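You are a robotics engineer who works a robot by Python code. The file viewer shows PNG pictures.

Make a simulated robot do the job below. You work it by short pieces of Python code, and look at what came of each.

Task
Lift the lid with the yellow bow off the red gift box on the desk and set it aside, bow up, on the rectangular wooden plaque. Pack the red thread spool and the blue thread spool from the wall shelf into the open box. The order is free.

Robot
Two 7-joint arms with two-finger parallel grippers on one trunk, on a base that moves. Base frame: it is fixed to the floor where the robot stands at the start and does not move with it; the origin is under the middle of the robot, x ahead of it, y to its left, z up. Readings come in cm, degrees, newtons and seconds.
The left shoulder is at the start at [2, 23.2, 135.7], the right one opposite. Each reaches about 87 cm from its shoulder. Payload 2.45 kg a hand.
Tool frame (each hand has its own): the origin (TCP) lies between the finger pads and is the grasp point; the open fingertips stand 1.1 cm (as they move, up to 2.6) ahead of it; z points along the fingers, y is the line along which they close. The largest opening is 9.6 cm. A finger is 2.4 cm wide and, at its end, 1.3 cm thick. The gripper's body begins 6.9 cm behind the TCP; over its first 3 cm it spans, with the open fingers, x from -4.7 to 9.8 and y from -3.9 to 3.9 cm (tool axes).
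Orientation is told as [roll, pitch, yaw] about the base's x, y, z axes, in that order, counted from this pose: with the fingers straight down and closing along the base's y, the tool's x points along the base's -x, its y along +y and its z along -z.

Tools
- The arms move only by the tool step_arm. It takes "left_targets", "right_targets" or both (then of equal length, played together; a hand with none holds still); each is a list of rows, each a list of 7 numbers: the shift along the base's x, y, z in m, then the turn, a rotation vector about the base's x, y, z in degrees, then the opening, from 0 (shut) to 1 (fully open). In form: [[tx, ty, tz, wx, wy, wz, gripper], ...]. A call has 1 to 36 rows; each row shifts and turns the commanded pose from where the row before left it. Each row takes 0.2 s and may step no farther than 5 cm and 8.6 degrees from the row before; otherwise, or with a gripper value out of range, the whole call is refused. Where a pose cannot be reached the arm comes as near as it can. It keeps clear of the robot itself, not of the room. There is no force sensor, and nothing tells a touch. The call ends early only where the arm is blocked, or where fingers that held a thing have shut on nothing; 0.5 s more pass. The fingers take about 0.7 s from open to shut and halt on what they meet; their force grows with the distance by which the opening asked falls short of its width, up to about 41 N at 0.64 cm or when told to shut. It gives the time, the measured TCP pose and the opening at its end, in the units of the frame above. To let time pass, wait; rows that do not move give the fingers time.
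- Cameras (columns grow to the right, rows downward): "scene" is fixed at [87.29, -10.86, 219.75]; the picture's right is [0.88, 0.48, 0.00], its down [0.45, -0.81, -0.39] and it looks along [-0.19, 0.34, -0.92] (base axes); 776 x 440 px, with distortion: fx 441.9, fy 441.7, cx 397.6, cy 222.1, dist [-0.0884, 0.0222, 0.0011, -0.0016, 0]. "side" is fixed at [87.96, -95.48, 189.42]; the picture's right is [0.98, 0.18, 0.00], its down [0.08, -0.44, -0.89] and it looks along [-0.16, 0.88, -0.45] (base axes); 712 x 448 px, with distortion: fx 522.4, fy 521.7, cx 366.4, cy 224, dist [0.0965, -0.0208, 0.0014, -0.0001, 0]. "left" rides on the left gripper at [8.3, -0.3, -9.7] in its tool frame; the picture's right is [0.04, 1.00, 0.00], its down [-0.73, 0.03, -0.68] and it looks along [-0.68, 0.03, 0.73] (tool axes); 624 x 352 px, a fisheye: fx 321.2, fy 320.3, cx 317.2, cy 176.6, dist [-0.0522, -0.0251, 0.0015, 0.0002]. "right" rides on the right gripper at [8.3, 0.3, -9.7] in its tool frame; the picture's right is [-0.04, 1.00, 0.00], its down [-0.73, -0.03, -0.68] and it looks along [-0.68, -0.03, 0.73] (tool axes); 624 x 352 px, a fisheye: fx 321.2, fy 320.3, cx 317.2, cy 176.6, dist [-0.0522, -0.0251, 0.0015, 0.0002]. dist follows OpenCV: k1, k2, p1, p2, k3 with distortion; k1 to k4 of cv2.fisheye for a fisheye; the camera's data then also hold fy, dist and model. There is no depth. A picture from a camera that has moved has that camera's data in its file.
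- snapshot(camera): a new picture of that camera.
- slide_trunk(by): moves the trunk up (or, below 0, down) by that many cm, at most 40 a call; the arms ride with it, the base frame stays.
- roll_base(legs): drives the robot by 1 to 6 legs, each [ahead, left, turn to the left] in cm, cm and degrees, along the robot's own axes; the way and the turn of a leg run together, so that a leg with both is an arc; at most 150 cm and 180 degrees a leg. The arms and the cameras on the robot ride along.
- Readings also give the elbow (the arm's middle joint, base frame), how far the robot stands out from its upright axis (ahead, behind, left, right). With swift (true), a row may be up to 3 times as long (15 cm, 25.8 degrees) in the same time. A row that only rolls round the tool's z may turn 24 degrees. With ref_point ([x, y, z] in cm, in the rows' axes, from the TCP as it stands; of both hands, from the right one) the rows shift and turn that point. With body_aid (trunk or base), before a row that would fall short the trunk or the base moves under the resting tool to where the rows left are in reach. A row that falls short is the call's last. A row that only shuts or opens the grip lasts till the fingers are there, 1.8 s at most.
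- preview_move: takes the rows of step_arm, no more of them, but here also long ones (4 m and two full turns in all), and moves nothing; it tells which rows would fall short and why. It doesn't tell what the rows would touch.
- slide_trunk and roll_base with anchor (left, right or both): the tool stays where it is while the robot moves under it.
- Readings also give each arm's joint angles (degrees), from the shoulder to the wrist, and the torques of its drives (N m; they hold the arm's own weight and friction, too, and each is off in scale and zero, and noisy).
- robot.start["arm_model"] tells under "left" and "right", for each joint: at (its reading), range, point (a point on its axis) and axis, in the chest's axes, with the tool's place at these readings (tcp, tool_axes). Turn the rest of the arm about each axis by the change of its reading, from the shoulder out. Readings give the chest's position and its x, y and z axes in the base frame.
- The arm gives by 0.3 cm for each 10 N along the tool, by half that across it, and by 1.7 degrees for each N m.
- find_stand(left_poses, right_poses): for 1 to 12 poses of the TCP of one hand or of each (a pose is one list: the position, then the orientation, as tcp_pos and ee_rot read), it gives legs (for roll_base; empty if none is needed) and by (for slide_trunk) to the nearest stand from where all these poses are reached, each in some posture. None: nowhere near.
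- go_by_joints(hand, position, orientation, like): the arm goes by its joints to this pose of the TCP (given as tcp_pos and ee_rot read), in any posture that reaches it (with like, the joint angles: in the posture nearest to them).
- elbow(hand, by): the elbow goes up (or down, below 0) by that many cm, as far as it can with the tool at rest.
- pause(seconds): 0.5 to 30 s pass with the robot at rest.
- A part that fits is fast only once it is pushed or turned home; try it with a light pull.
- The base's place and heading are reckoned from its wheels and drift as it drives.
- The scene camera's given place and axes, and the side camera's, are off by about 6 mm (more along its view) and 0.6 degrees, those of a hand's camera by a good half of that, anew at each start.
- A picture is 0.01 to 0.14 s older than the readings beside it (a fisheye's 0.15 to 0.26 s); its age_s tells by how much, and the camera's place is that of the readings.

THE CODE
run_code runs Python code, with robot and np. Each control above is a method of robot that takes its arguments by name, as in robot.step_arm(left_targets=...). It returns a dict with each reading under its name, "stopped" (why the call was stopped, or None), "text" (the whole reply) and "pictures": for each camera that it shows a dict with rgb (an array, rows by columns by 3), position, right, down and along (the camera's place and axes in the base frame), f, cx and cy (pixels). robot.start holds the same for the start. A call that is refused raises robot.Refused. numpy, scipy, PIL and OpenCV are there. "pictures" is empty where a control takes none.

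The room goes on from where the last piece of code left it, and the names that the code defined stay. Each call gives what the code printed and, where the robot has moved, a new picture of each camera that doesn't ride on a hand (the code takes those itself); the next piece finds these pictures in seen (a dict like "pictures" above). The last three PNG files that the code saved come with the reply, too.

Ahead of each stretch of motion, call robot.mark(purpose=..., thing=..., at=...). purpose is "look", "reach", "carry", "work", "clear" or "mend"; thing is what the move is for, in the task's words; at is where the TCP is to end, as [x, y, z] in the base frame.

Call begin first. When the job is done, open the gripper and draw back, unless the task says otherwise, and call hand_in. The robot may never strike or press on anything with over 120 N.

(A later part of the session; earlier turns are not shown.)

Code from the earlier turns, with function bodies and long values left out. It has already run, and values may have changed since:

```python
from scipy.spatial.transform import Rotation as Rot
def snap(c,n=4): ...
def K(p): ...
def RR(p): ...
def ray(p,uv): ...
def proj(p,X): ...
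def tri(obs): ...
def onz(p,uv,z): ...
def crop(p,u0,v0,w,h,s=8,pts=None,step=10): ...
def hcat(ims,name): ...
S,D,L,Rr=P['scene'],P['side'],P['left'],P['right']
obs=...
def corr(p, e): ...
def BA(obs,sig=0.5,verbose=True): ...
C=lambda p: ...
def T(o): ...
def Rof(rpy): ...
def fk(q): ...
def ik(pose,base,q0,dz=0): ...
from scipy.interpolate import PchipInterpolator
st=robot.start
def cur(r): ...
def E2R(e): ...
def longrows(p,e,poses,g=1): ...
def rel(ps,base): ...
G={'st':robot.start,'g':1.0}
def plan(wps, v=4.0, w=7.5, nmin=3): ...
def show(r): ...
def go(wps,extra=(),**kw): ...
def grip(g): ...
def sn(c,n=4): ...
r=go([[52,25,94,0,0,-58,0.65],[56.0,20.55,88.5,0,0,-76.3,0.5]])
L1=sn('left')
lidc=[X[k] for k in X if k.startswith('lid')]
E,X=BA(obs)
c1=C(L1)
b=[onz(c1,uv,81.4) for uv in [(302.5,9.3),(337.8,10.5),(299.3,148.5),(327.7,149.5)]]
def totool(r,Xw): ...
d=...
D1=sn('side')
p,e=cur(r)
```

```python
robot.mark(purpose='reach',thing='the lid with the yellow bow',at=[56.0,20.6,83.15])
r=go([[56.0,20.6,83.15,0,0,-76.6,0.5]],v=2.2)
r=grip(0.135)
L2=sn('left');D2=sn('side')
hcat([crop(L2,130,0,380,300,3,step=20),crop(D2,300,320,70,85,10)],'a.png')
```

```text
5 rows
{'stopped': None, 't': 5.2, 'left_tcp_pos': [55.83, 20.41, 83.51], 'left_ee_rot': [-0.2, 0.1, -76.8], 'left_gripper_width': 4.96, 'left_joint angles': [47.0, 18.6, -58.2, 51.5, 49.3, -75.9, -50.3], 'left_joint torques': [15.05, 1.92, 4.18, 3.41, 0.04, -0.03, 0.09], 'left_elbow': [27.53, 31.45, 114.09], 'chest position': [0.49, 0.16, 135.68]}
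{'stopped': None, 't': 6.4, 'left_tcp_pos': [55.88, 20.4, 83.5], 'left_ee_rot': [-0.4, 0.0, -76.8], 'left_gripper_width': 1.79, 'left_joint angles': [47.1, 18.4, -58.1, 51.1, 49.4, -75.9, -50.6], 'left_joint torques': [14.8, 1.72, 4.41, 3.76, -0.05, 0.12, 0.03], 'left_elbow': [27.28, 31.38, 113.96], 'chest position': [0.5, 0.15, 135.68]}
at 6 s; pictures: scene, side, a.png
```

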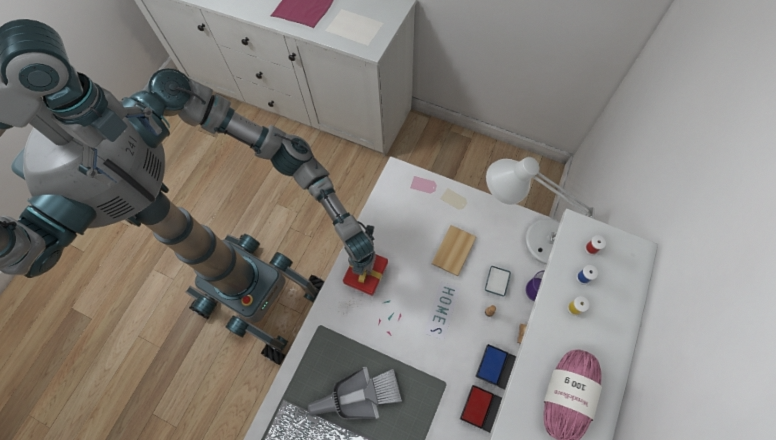

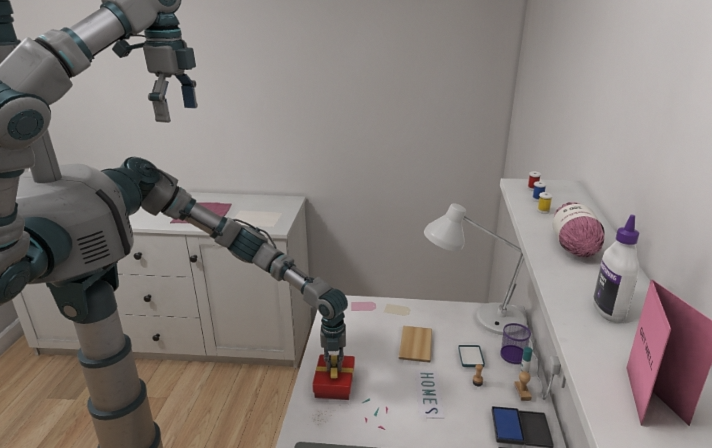

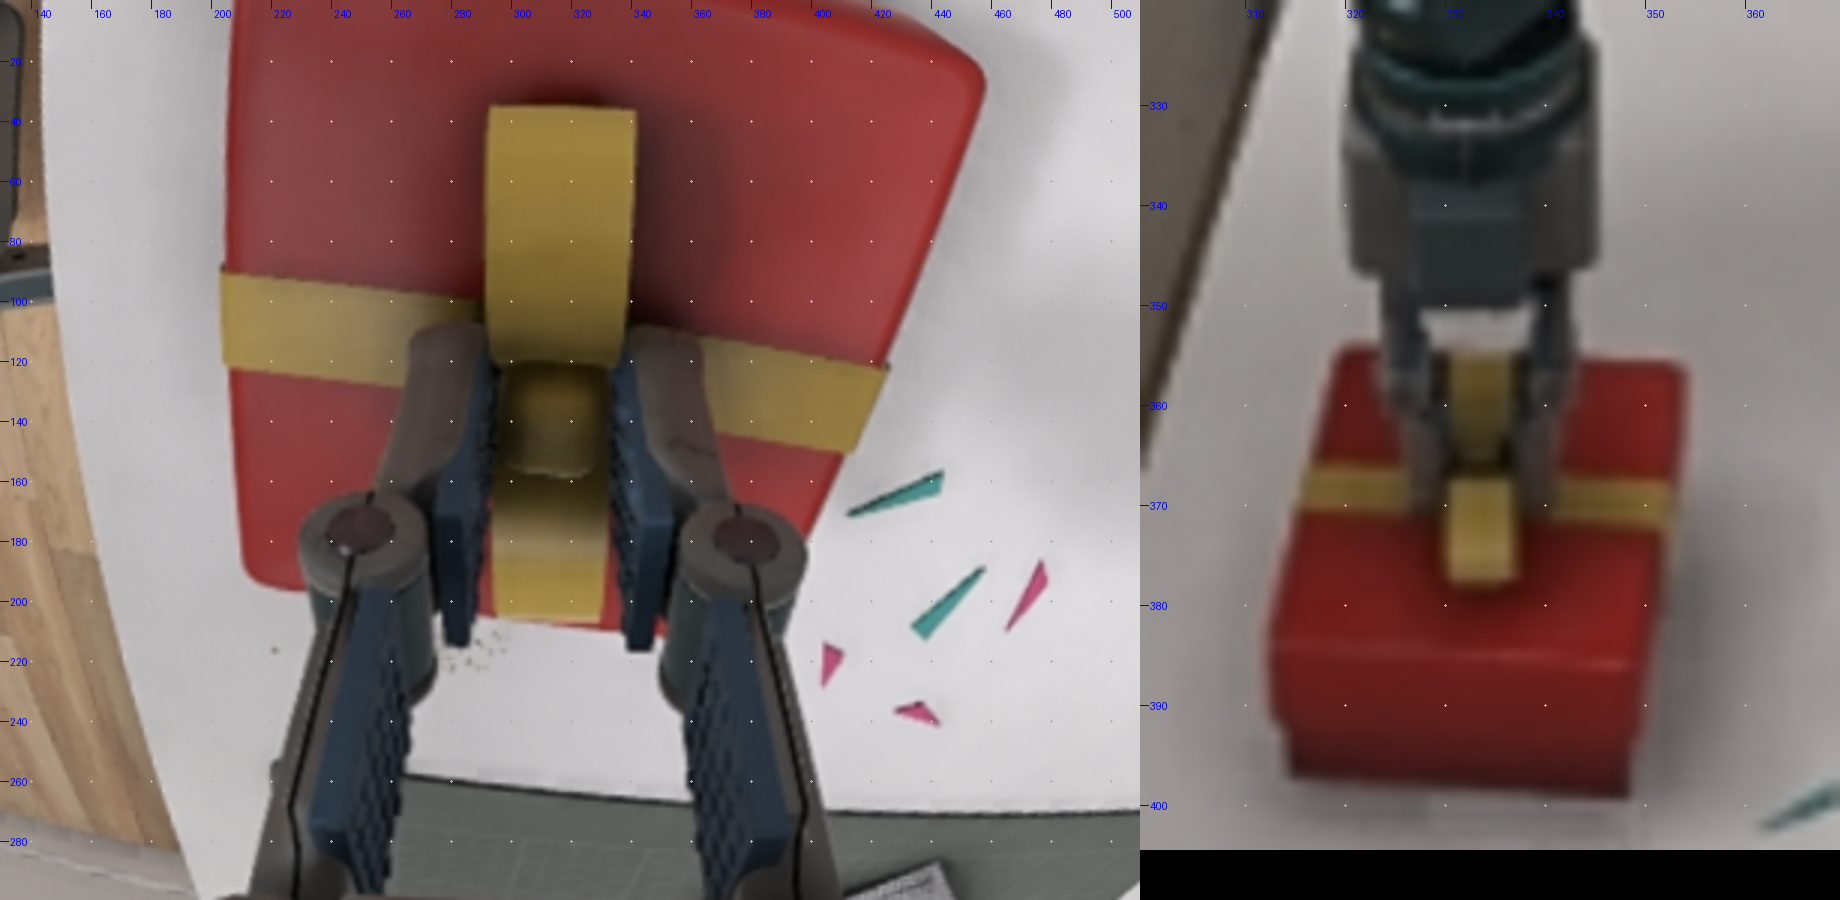

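```python
grasp_lid=np.r_[cur(r)]
robot.mark(purpose='carry',thing='the lid with the yellow bow',at=[78.0,42.8,81.8])
r=go([[55.95,20.5,87.5,0,0,-76.6,0.135],[55.95,20.5,91,0,0,-76.6,0.135]],v=1.4)
L3=sn('left');D3=sn('side')
hcat([crop(L3,130,0,380,300,3,step=20),crop(D3,300,320,70,85,10)],'a.png')
```

```text
8 rows
{'stopped': None, 't': 8.2, 'left_tcp_pos': [55.75, 20.21, 91.32], 'left_ee_rot': [-0.4, 0.0, -76.8], 'left_gripper_width': 1.79, 'left_joint angles': [49.2, 24.1, -55.9, 66.5, 51.1, -87.1, -44.7], 'left_joint torques': [15.12, 2.11, 5.59, 4.03, 0.03, -0.06, 0.04], 'left_elbow': [27.55, 34.88, 115.79], 'chest position': [0.51, 0.17, 135.68]}
at 8 s; pictures: scene, side, a.png
```

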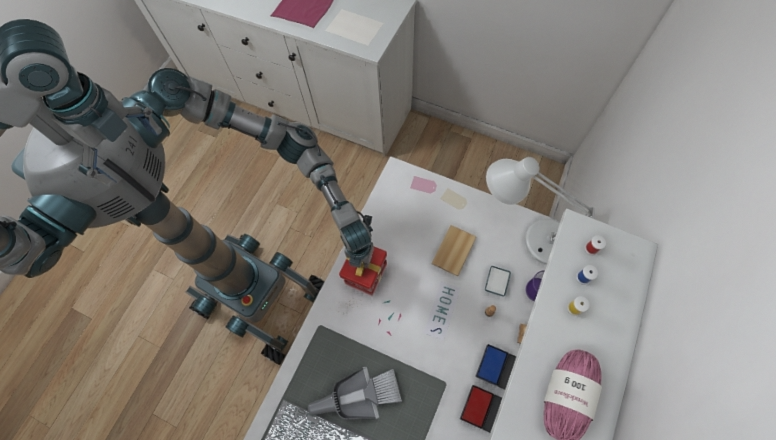

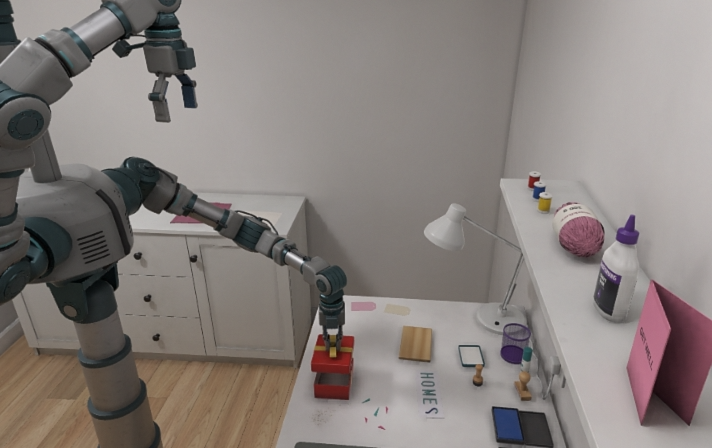

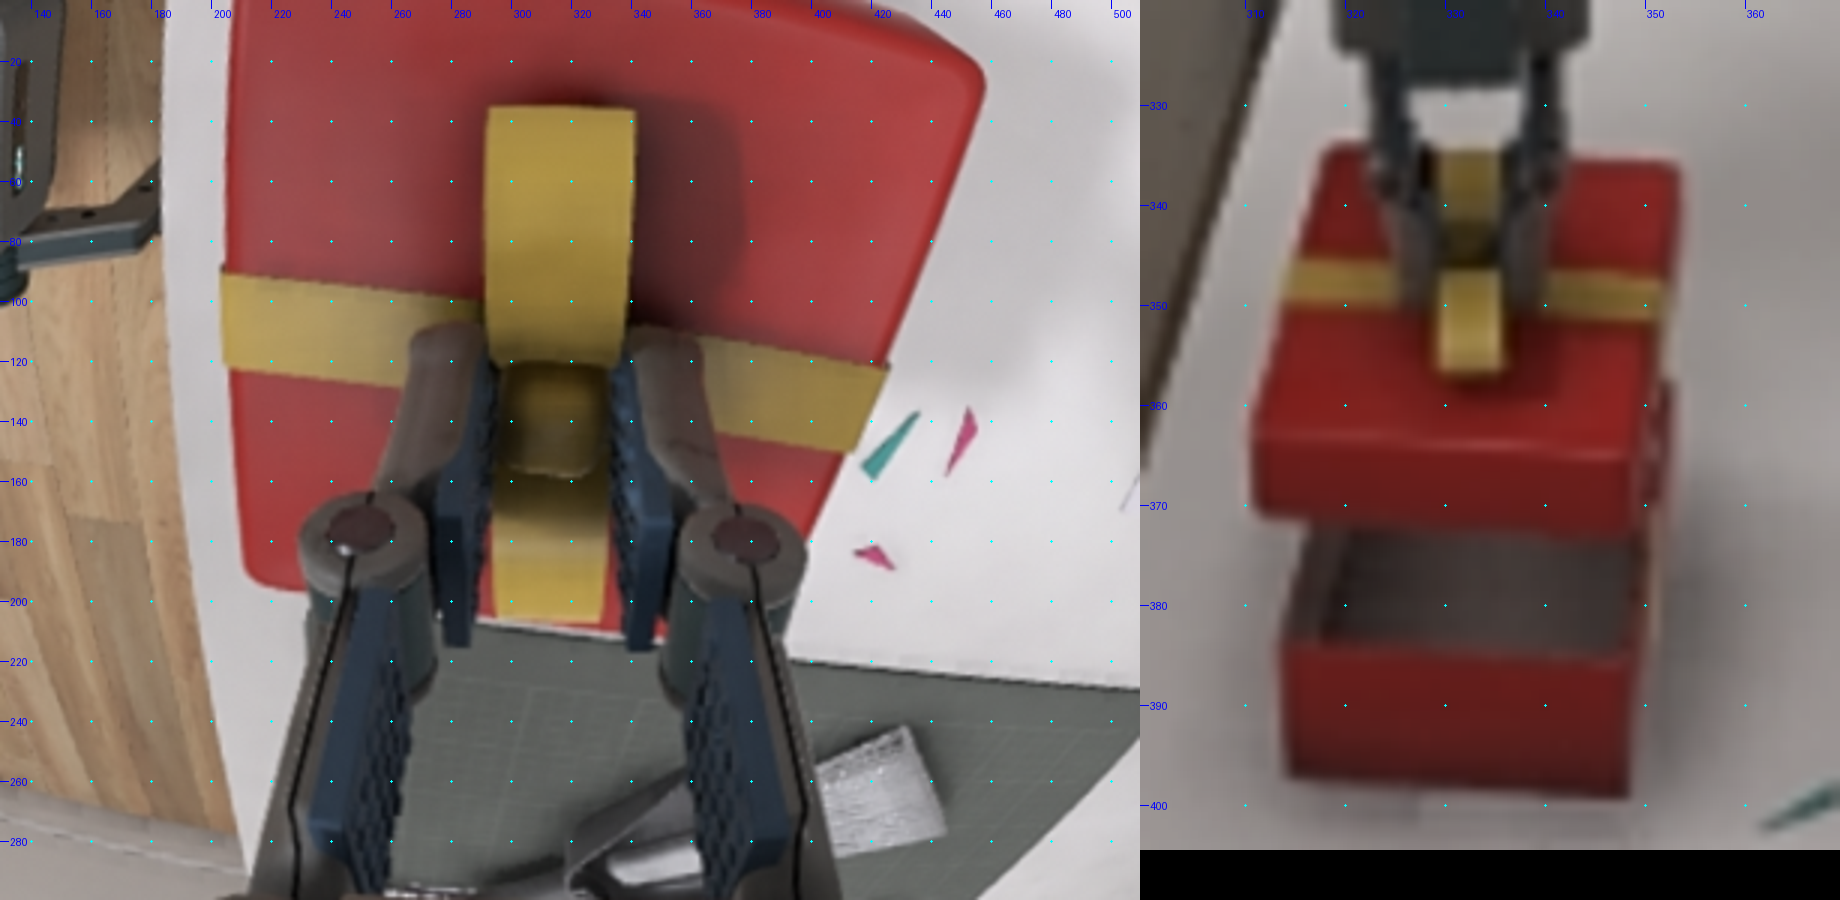

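```python
p,e=cur(r)
for k,uv in [('lid_nx_ny',(311.3,371.2)),('lid_px_ny',(348.7,373.3))]:
    c=X[k]+p-grasp_lid[:3];o,d=ray(C(D3),uv);q=o+d*(c[1]-o[1])/d[1];print(c.round(2),q.round(2),proj(C(D3),c))
robot.mark(purpose='carry',thing='the lid with the yellow bow',at=[78.0,42.8,82.2])
r=robot.roll_base(legs=[[30,0,-10]],anchor='left');G['st']=r;G['cmd']=np.r_[cur(r)]
print(r['text'])
L4=sn('left');D4=sn('side');S4=sn('scene')
hcat([crop(L4,130,0,380,300,3,step=20),crop(D4,300,320,70,85,10)],'a.png')
```

```text
[50.98 13.76 88.05] [51.01 13.76 85.03] [[310.68108331 362.81879653]]
[61.49 14.66 88.05] [61.64 14.66 85.17] [[347.99578296 365.2149461 ]]
t: 14.6
left_tcp_pos: [56.29, 20.64, 91.33]
left_ee_rot: [-0.3, -0.1, -76.4]
left_gripper_width: 1.79
left_joint angles: [8.8, 66.5, -55.4, 135.6, 40.7, -79.5, -2.9]
left_joint torques: [4.54, 8.11, 4.21, 4.89, 0.08, 0.03, 0.09]
left_elbow: [45.57, 49.53, 119.7]
right_tcp_pos: [61.53, -7.24, 162.25]
right_ee_rot: [-0.1, 0.1, -9.4]
right_gripper_width: 9.58
right_joint angles: [157.5, 4.4, -107.3, 59.5, -25.4, 115.2, -120.2]
right_joint torques: [11.0, 5.36, 2.4, -5.53, -0.02, 0.0, -0.06]
right_elbow: [42.76, -27.81, 167.2]
trunk travel left (down, up): [-52.3, 4.3]
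robot x, y, heading: [30.32, -2.35, -9.5]
stands out: [36.6, 29.2, 61.3, 30.5]
chest position: [30.98, -2.21, 135.56]
chest axes: [[0.9865, -0.1637, -0.0035], [0.1637, 0.9865, -0.0022], [0.0038, 0.0016, 1.0]]
at 15 s; pictures: scene, side, a.png
```

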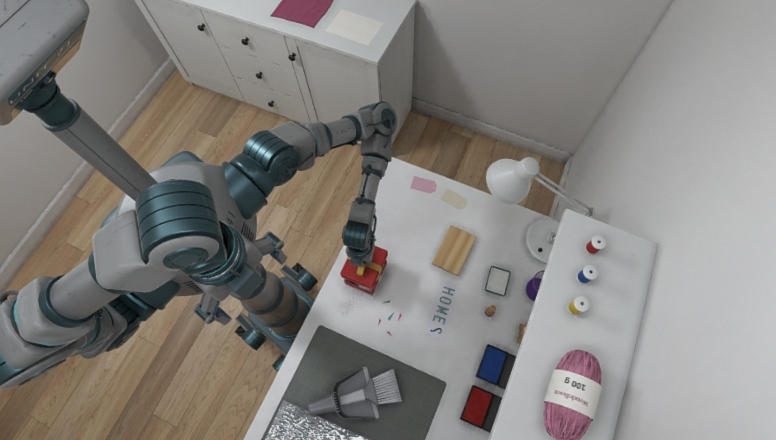

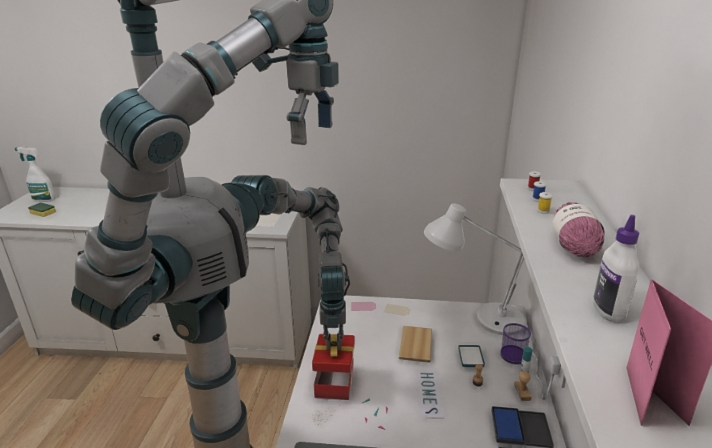

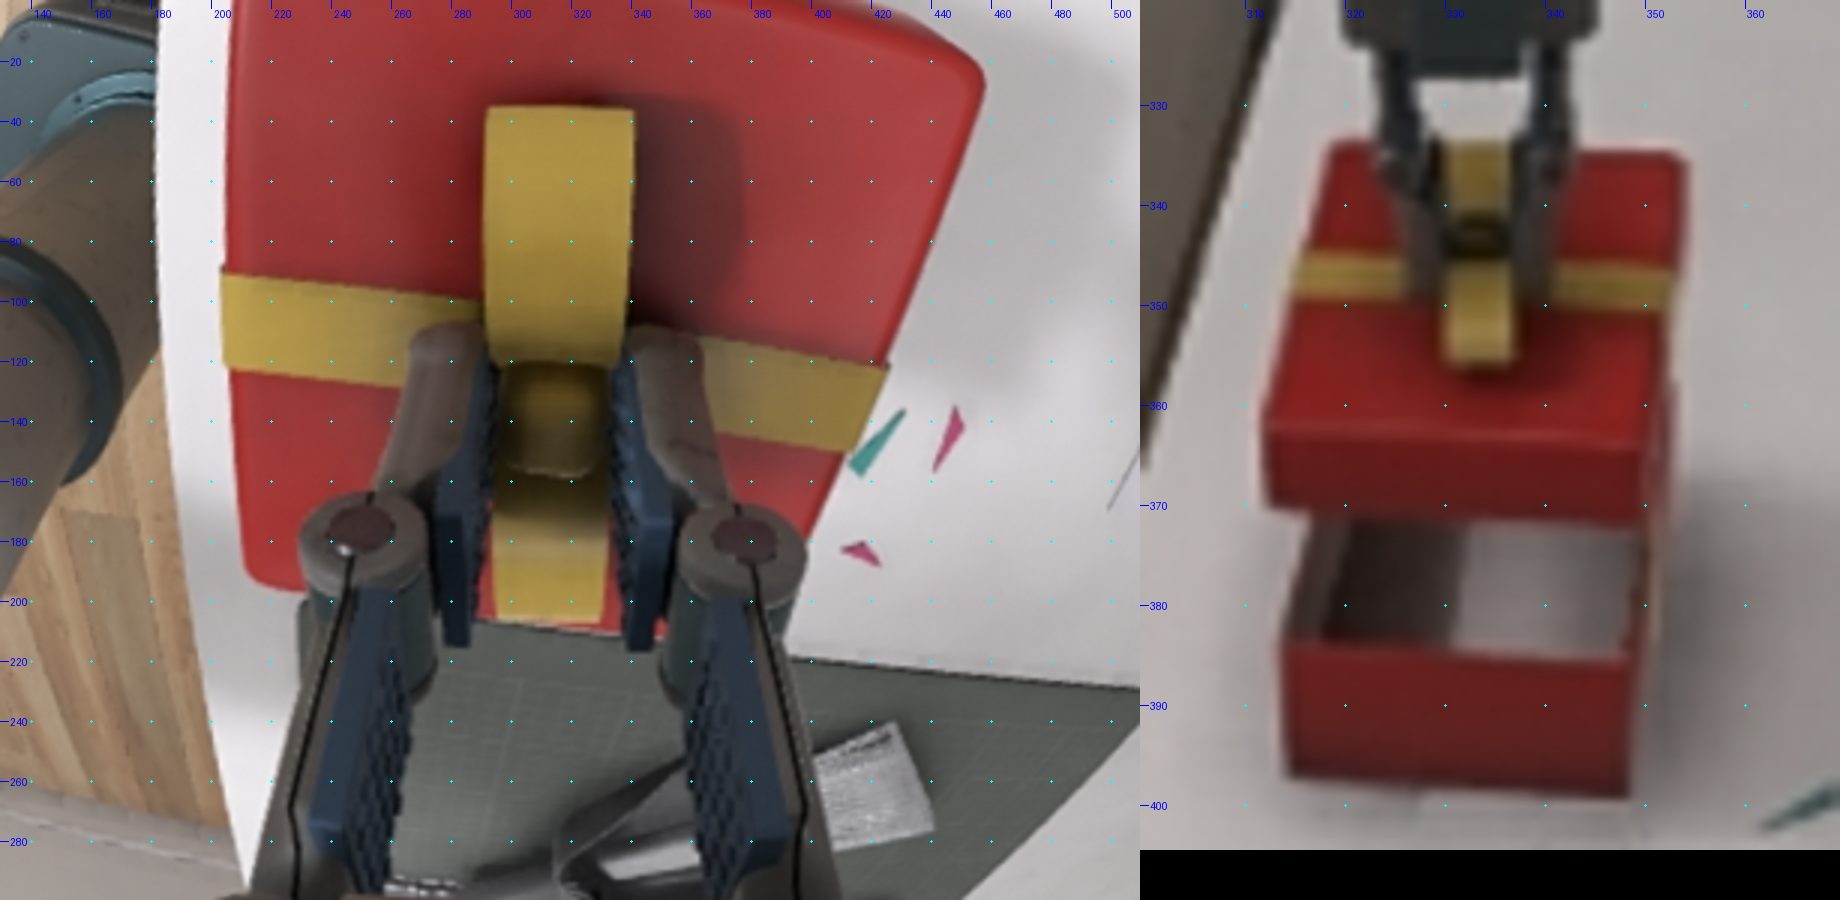

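```python
for a,b in [((452,135),(447.7,134.5)),((444.5,158),(440.3,157)),((428.3,189.3),(423.5,188.5))]:
    print(onz(C(L4),b,75)-onz(C(L3),a,75))
p,e=cur(r);w=p+[0,0,20.7]
circ=lambda c,R,n=24:[np.array(c)+R*np.array([np.cos(a),np.sin(a),0]) for a in np.linspace(0,2*np.pi,n,endpoint=False)]
ax=np.array([88.3,57.5,119.3])-[84.5,56.4,109.1];ax/=np.linalg.norm(ax);u=np.cross(ax,[0,1,0]);u/=np.linalg.norm(u);v=np.cross(ax,u)
rim=[np.array([84.5,56.4,109.1])+7*(np.cos(a)*u+np.sin(a)*v) for a in np.linspace(0,6.28,24)]
hcat([crop(S4,325,195,75,100,7,proj(C(S4),circ(w,5))),crop(D4,300,240,70,100,7,proj(C(D4),circ(w,5))),crop(S4,478,150,65,65,7,proj(C(S4),rim)),crop(D4,415,195,60,65,7,proj(C(D4),rim))],'a.png')
```

```text
[-0.17  0.48  0.  ]
[-0.2   0.58  0.  ]
[-0.27  0.56  0.  ]
at 15 s; pictures: a.png
```

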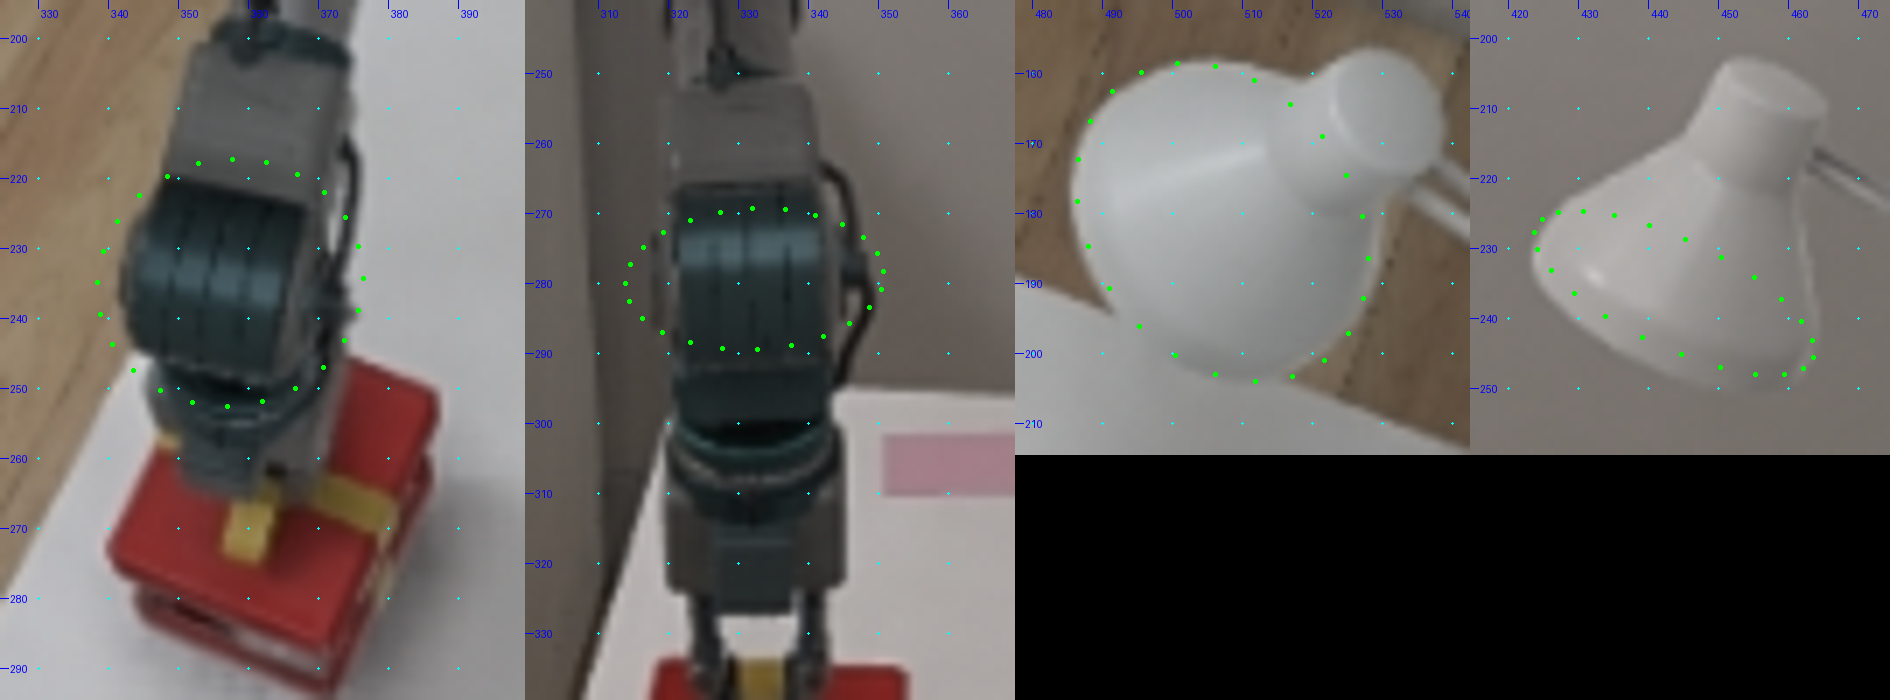

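```python
G['cmd']=np.r_[cur(r)]
robot.mark(purpose='carry',thing='the lid with the yellow bow',at=[78.1,42.6,82.1])
r=go([[70,34.5,89,-0.3,0,-78.8,0.135],[78.1,42.6,84,-0.3,0,-79.9,0.135]],v=3.5)
L5=sn('left');D5=sn('side');S5=sn('scene')
pc=np.mean([X[k] for k in X if k.startswith('pl_')],0);lc=np.mean([X[k] for k in X if k.startswith('lid')],0)
p,e=cur(r);Rz=Rot.from_euler('z',-3.1,degrees=True)
want=[np.r_[pc[:2],p[2]-3.2]+Rz.apply(X[k]-lc) for k in X if k.startswith('lid')]
pl=[X[k] for k in X if k.startswith('pl_')]
hcat([crop(S5,415,200,85,85,9,proj(C(S5),want+pl)),crop(D5,380,290,75,85,9,proj(C(D5),want+pl))],'a.png')
crop(L5,0,0,624,352,2,proj(C(L5),want+pl),step=40).save('b.png')
```

```text
12 rows
{'stopped': None, 't': 17.5, 'left_tcp_pos': [78.1, 42.67, 84.01], 'left_ee_rot': [-0.1, -0.3, -79.8], 'left_gripper_width': 1.79, 'left_joint angles': [23.6, 62.2, -48.3, 75.0, 69.0, -63.7, -63.7], 'left_joint torques': [8.44, 11.35, 5.94, 1.62, -0.15, 0.1, 0.12], 'left_elbow': [49.95, 47.51, 119.96], 'chest position': [31.14, -1.97, 135.54]}
at 17 s; pictures: scene, side, a.png, b.png
```

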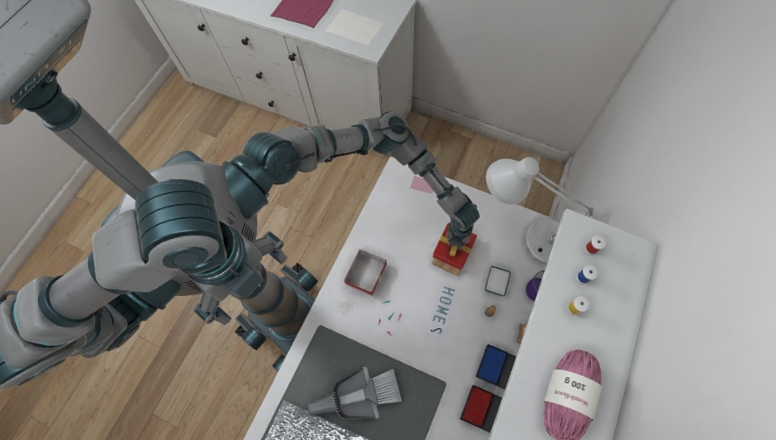

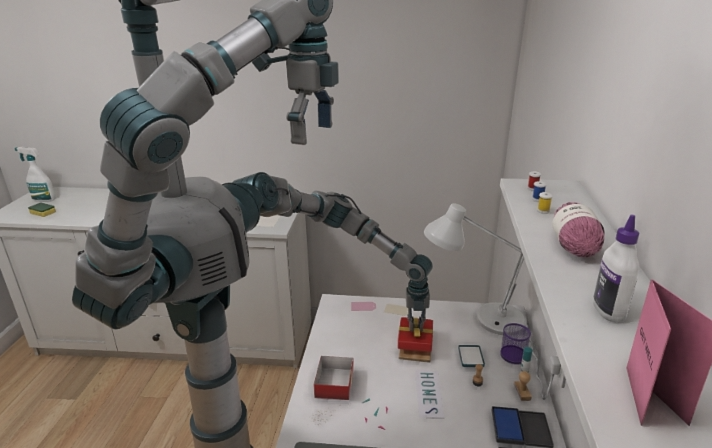

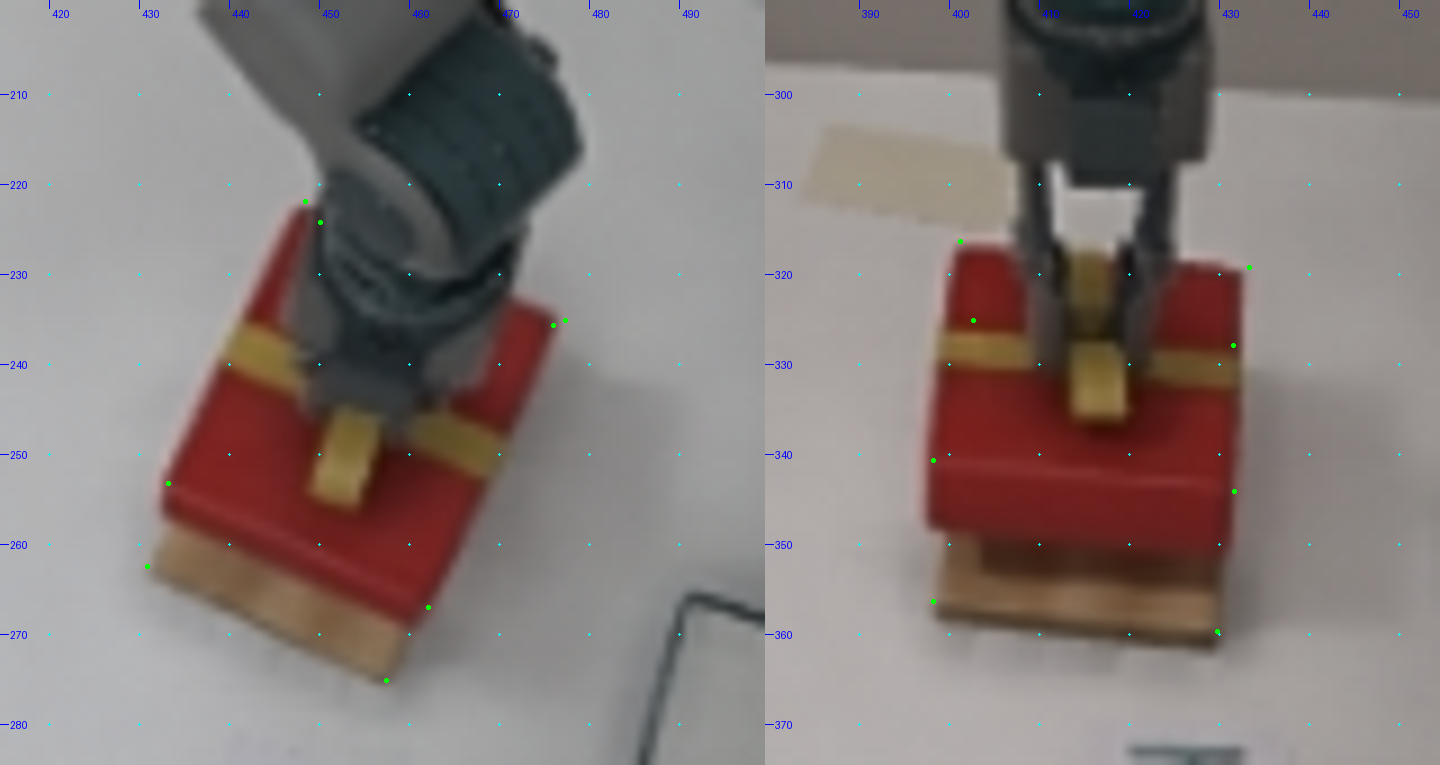

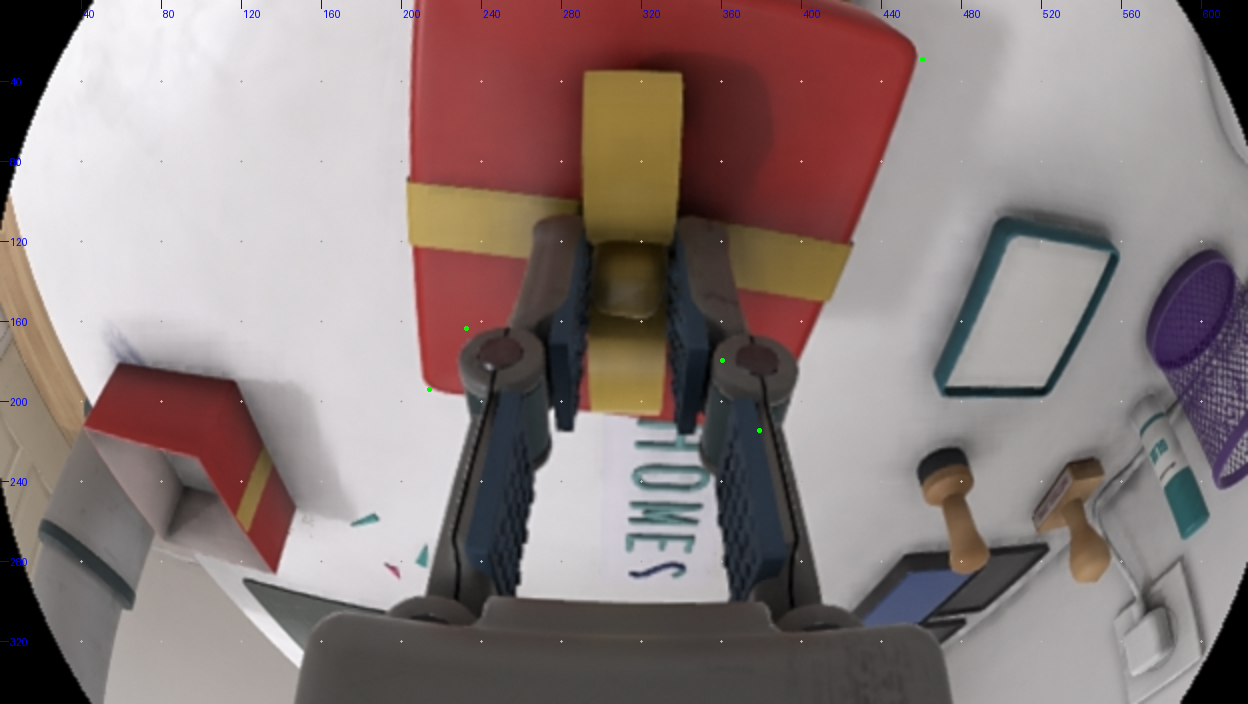

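```python
robot.mark(purpose='carry',thing='the lid with the yellow bow',at=[78.3,42.6,81.9])
r=go([[78.3,42.6,81.9,-0.3,0,-79.9,0.135]],v=1.0)
L6=sn('left');D6=sn('side')
robot.mark(purpose='clear',thing='the lid with the yellow bow',at=[77.5,41,87])
r=grip(0.52)
L7=sn('left');D7=sn('side')
hcat([crop(D6,380,290,75,85,9),crop(D7,380,290,75,85,9)],'a.png')
hcat([crop(L6,150,0,330,260,2,step=40),crop(L7,150,0,330,260,2,step=40)],'b.png')
base=(30.6,-2.3,-9.5);q=np.array(r['left_joint angles'])
wp=[[77.6,41,86.5,0,0,-78,0.52],[75,33,101,0,-10,-55,0.52],[79,30,122,0,-28,-20,0.52],[86,31,139,0,-38,2,0.52],[97,32.4,144.5,0,-40,5,0.52]]
rows,Z=plan(wp,v=4.5);print(len(rows),robot.preview_move(left_targets=rows)['text'])
lamp=np.array(rim+[[88.3,57.5,119.3],[85.5,55,119]])
for z in Z[::2]:
    q,er,pts=ik(z[:6],base,q);fa=np.linspace(pts[3],pts[5],20);cam=z[:3]+Rof(z[3:6])@[8.3,0,-9.7]
    print(z[:6].round(0),q.round(0),round(er,2),'elb',pts[3].round(0),'lamp',np.linalg.norm(fa[:,None]-lamp,axis=2).min().round(1),np.linalg.norm(cam-lamp,axis=1).min().round(1))
```

```text
4 rows
{'stopped': None, 't': 18.6, 'left_tcp_pos': [78.36, 42.72, 82.1], 'left_ee_rot': [-0.1, -0.3, -79.9], 'left_gripper_width': 1.79, 'left_joint angles': [24.1, 59.2, -48.7, 70.1, 68.3, -62.6, -66.0], 'left_joint torques': [7.37, 9.57, 4.38, 1.1, 0.15, 0.05, 0.1], 'left_elbow': [50.43, 46.45, 118.63], 'chest position': [30.9, -2.18, 135.52]}
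{'stopped': None, 't': 19.5, 'left_tcp_pos': [78.3, 42.67, 81.82], 'left_ee_rot': [-0.2, -0.3, -79.9], 'left_gripper_width': 5.01, 'left_joint angles': [24.0, 58.9, -48.8, 69.8, 68.3, -62.4, -66.1], 'left_joint torques': [8.28, 11.58, 5.69, 1.66, -0.07, 0.12, 0.14], 'left_elbow': [50.51, 46.42, 118.37], 'chest position': [30.9, -2.13, 135.41]}
19 every row is in reach
[ 78.  43.  82.  -0.   0. -80.] [ 24.  58. -49.  69.  68. -62. -67.] 0.0 elb [ 51.  46. 118.] lamp 11.5 19.8
[ 78.  41.  87.   0.  -0. -78.] [ 23.  65. -48.  82.  68. -66. -56.] 0.0 elb [ 50.  49. 121.] lamp 10.8 15.4
[ 76.  36.  94.   0.  -4. -67.] [ 23.  73. -45. 100.  73. -69. -36.] 0.0 elb [ 48.  51. 126.] lamp 14.8 12.9
[ 75.  33. 102.   0. -11. -54.] [ 23.  81. -42. 113.  78. -66. -16.] 0.0 elb [ 47.  53. 130.] lamp 20.3 15.3
[ 76.  31. 110.   0. -17. -40.] [ 27.  88. -38. 120.  83. -64.   1.] 0.0 elb [ 46.  54. 134.] lamp 25.8 18.9
[ 78.  30. 117.   0. -24. -27.] [ 32.  90. -32. 124.  83. -67.  18.] 0.0 elb [ 45.  54. 136.] lamp 31.1 23.4
[ 80.  30. 126.   0. -31. -14.] [ 44.  85. -27. 124.  80. -80.  33.] 0.0 elb [ 47.  53. 135.] lamp 35.3 28.8
[ 83.  31. 134.   0. -36.  -3.] [ 72.  76. -42. 118.  75. -94.  42.] 0.0 elb [ 52.  51. 135.] lamp 35.2 33.6
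[ 89.  31. 141.   0. -39.   3.] [ 99.  68. -63. 103.  73. -96.  42.] 0.0 elb [ 56.  48. 140.] lamp 36.1 35.8
[ 96.  32. 144.   0. -40.   5.] [109.  60. -76.  85.  72. -90.  35.] 0.0 elb [ 59.  45. 143.] lamp 36.9 36.3
at 19 s; pictures: scene, side, a.png, b.png
```

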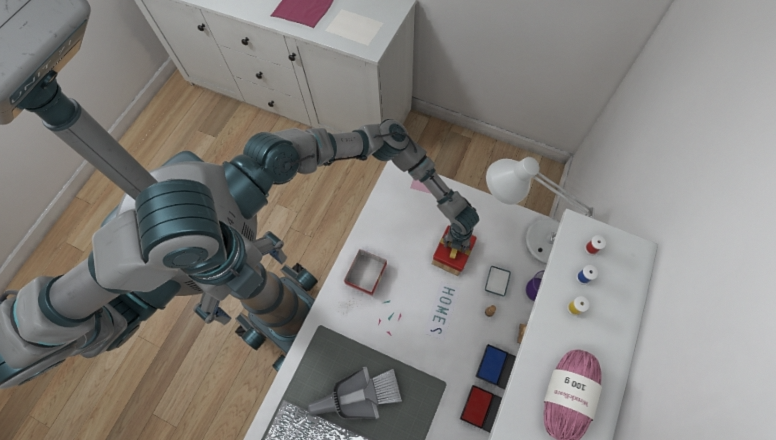

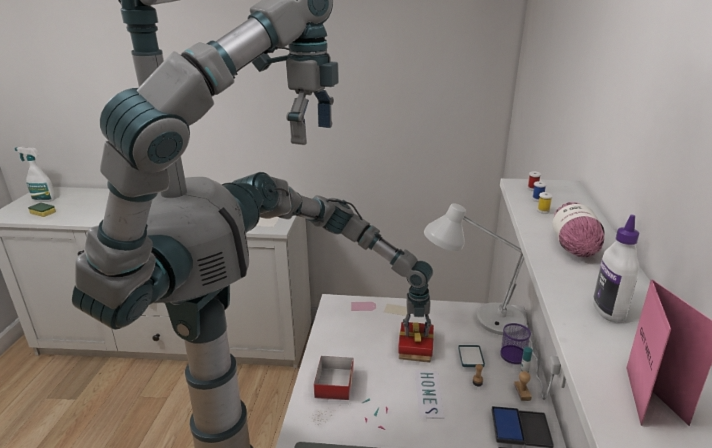

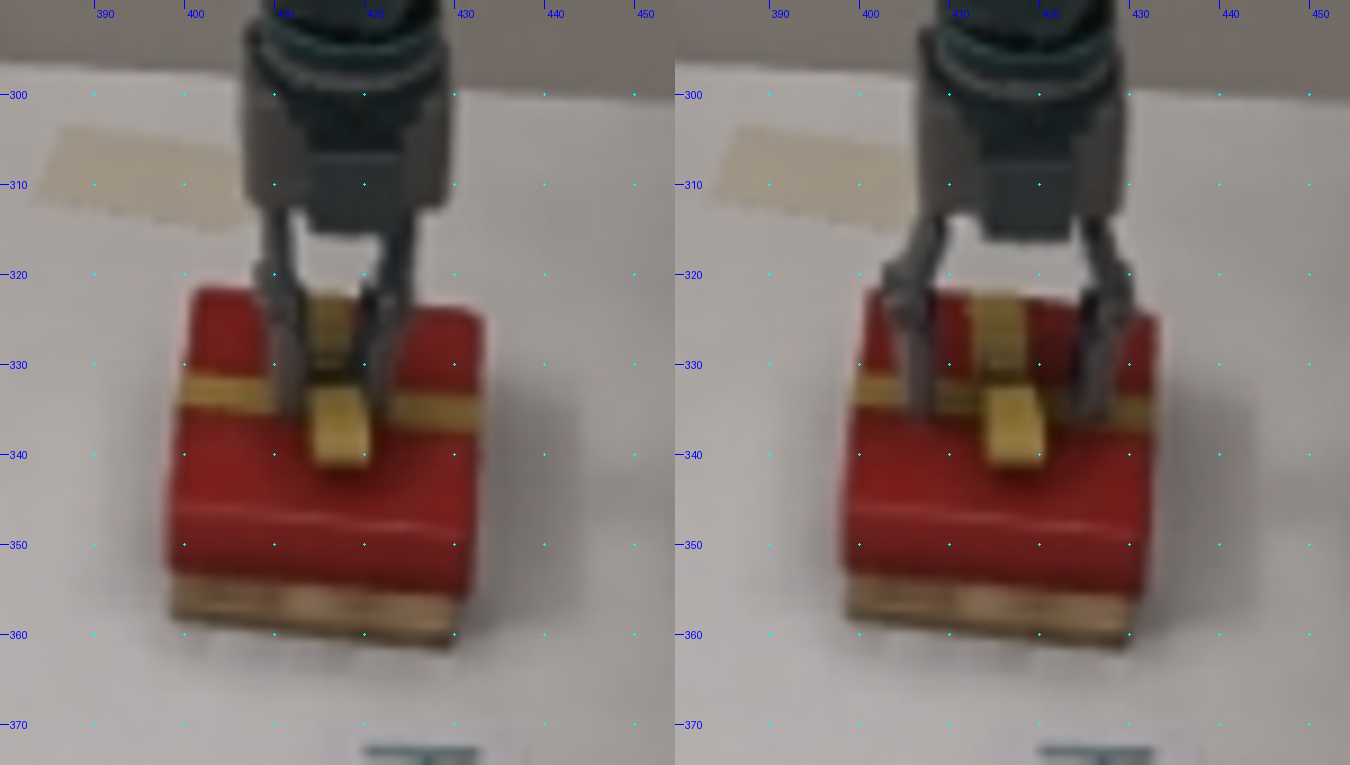

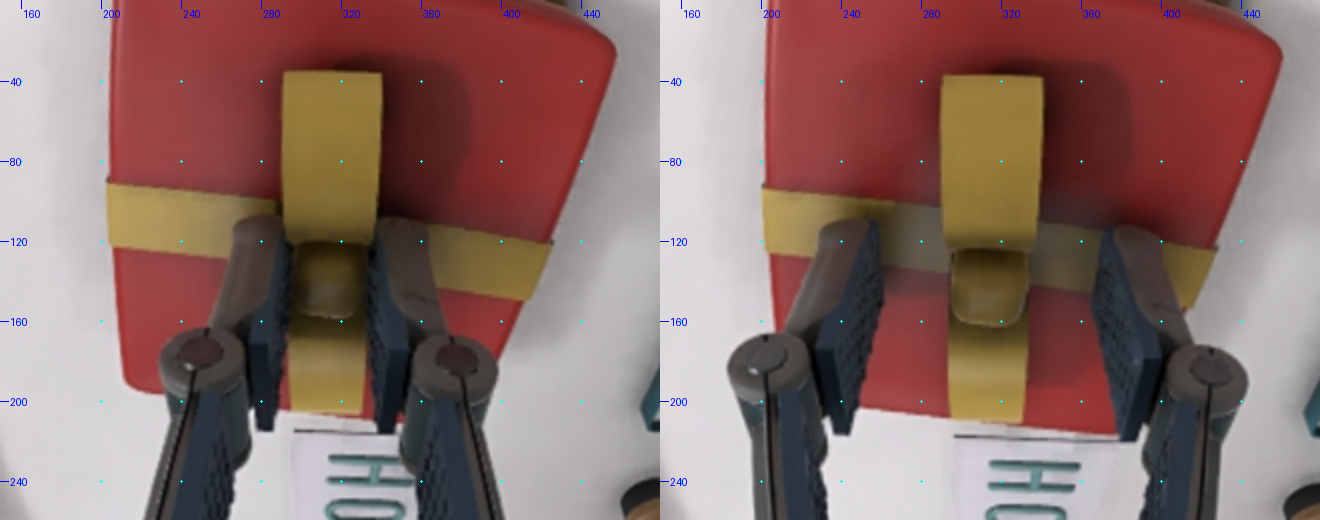

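```python
robot.mark(purpose='reach',thing='the red thread spool',at=[105.6,33.3,140.8])
r=go([[78.1,41.5,85.5,0,0,-79,0.52],[76,33,101,0,-10,-55,0.52],[80,30,122,0,-28,-20,0.52],[87,31,139.5,0,-38,2,0.52],[99,32.7,144.5,0,-40,5,0.52]],v=4.5)
L8=sn('left');D8=sn('side');S8=sn('scene')
sp=[X[k]+d for k in ['red','blue','yellow'] for d in ([0,0,0],[0,0,-4.15])]
crop(L8,150,20,330,240,4,proj(C(L8),sp),step=20).save('a.png')
p,e=cur(r);tips=[p+Rof(e)@np.array([x,y,2.3]) for x in(-1.2,1.2) for y in (-2.5,2.5)]
hcat([crop(S8,510,190,110,110,8,proj(C(S8),tips)),crop(D8,455,120,110,110,8,proj(C(D8),tips))],'b.png')
```

```text
20 rows
{'stopped': None, 't': 23.9, 'left_tcp_pos': [99.18, 32.75, 144.14], 'left_ee_rot': [-0.2, -39.9, 5.2], 'left_gripper_width': 5.01, 'left_joint angles': [90.9, 48.2, -42.7, 75.1, 52.7, -100.8, 24.0], 'left_joint torques': [13.95, 1.15, 5.47, 2.29, -0.41, 0.9, 0.08], 'left_elbow': [64.24, 39.68, 138.08], 'chest position': [31.14, -2.21, 135.56]}
at 24 s; pictures: scene, side, a.png, b.png
```

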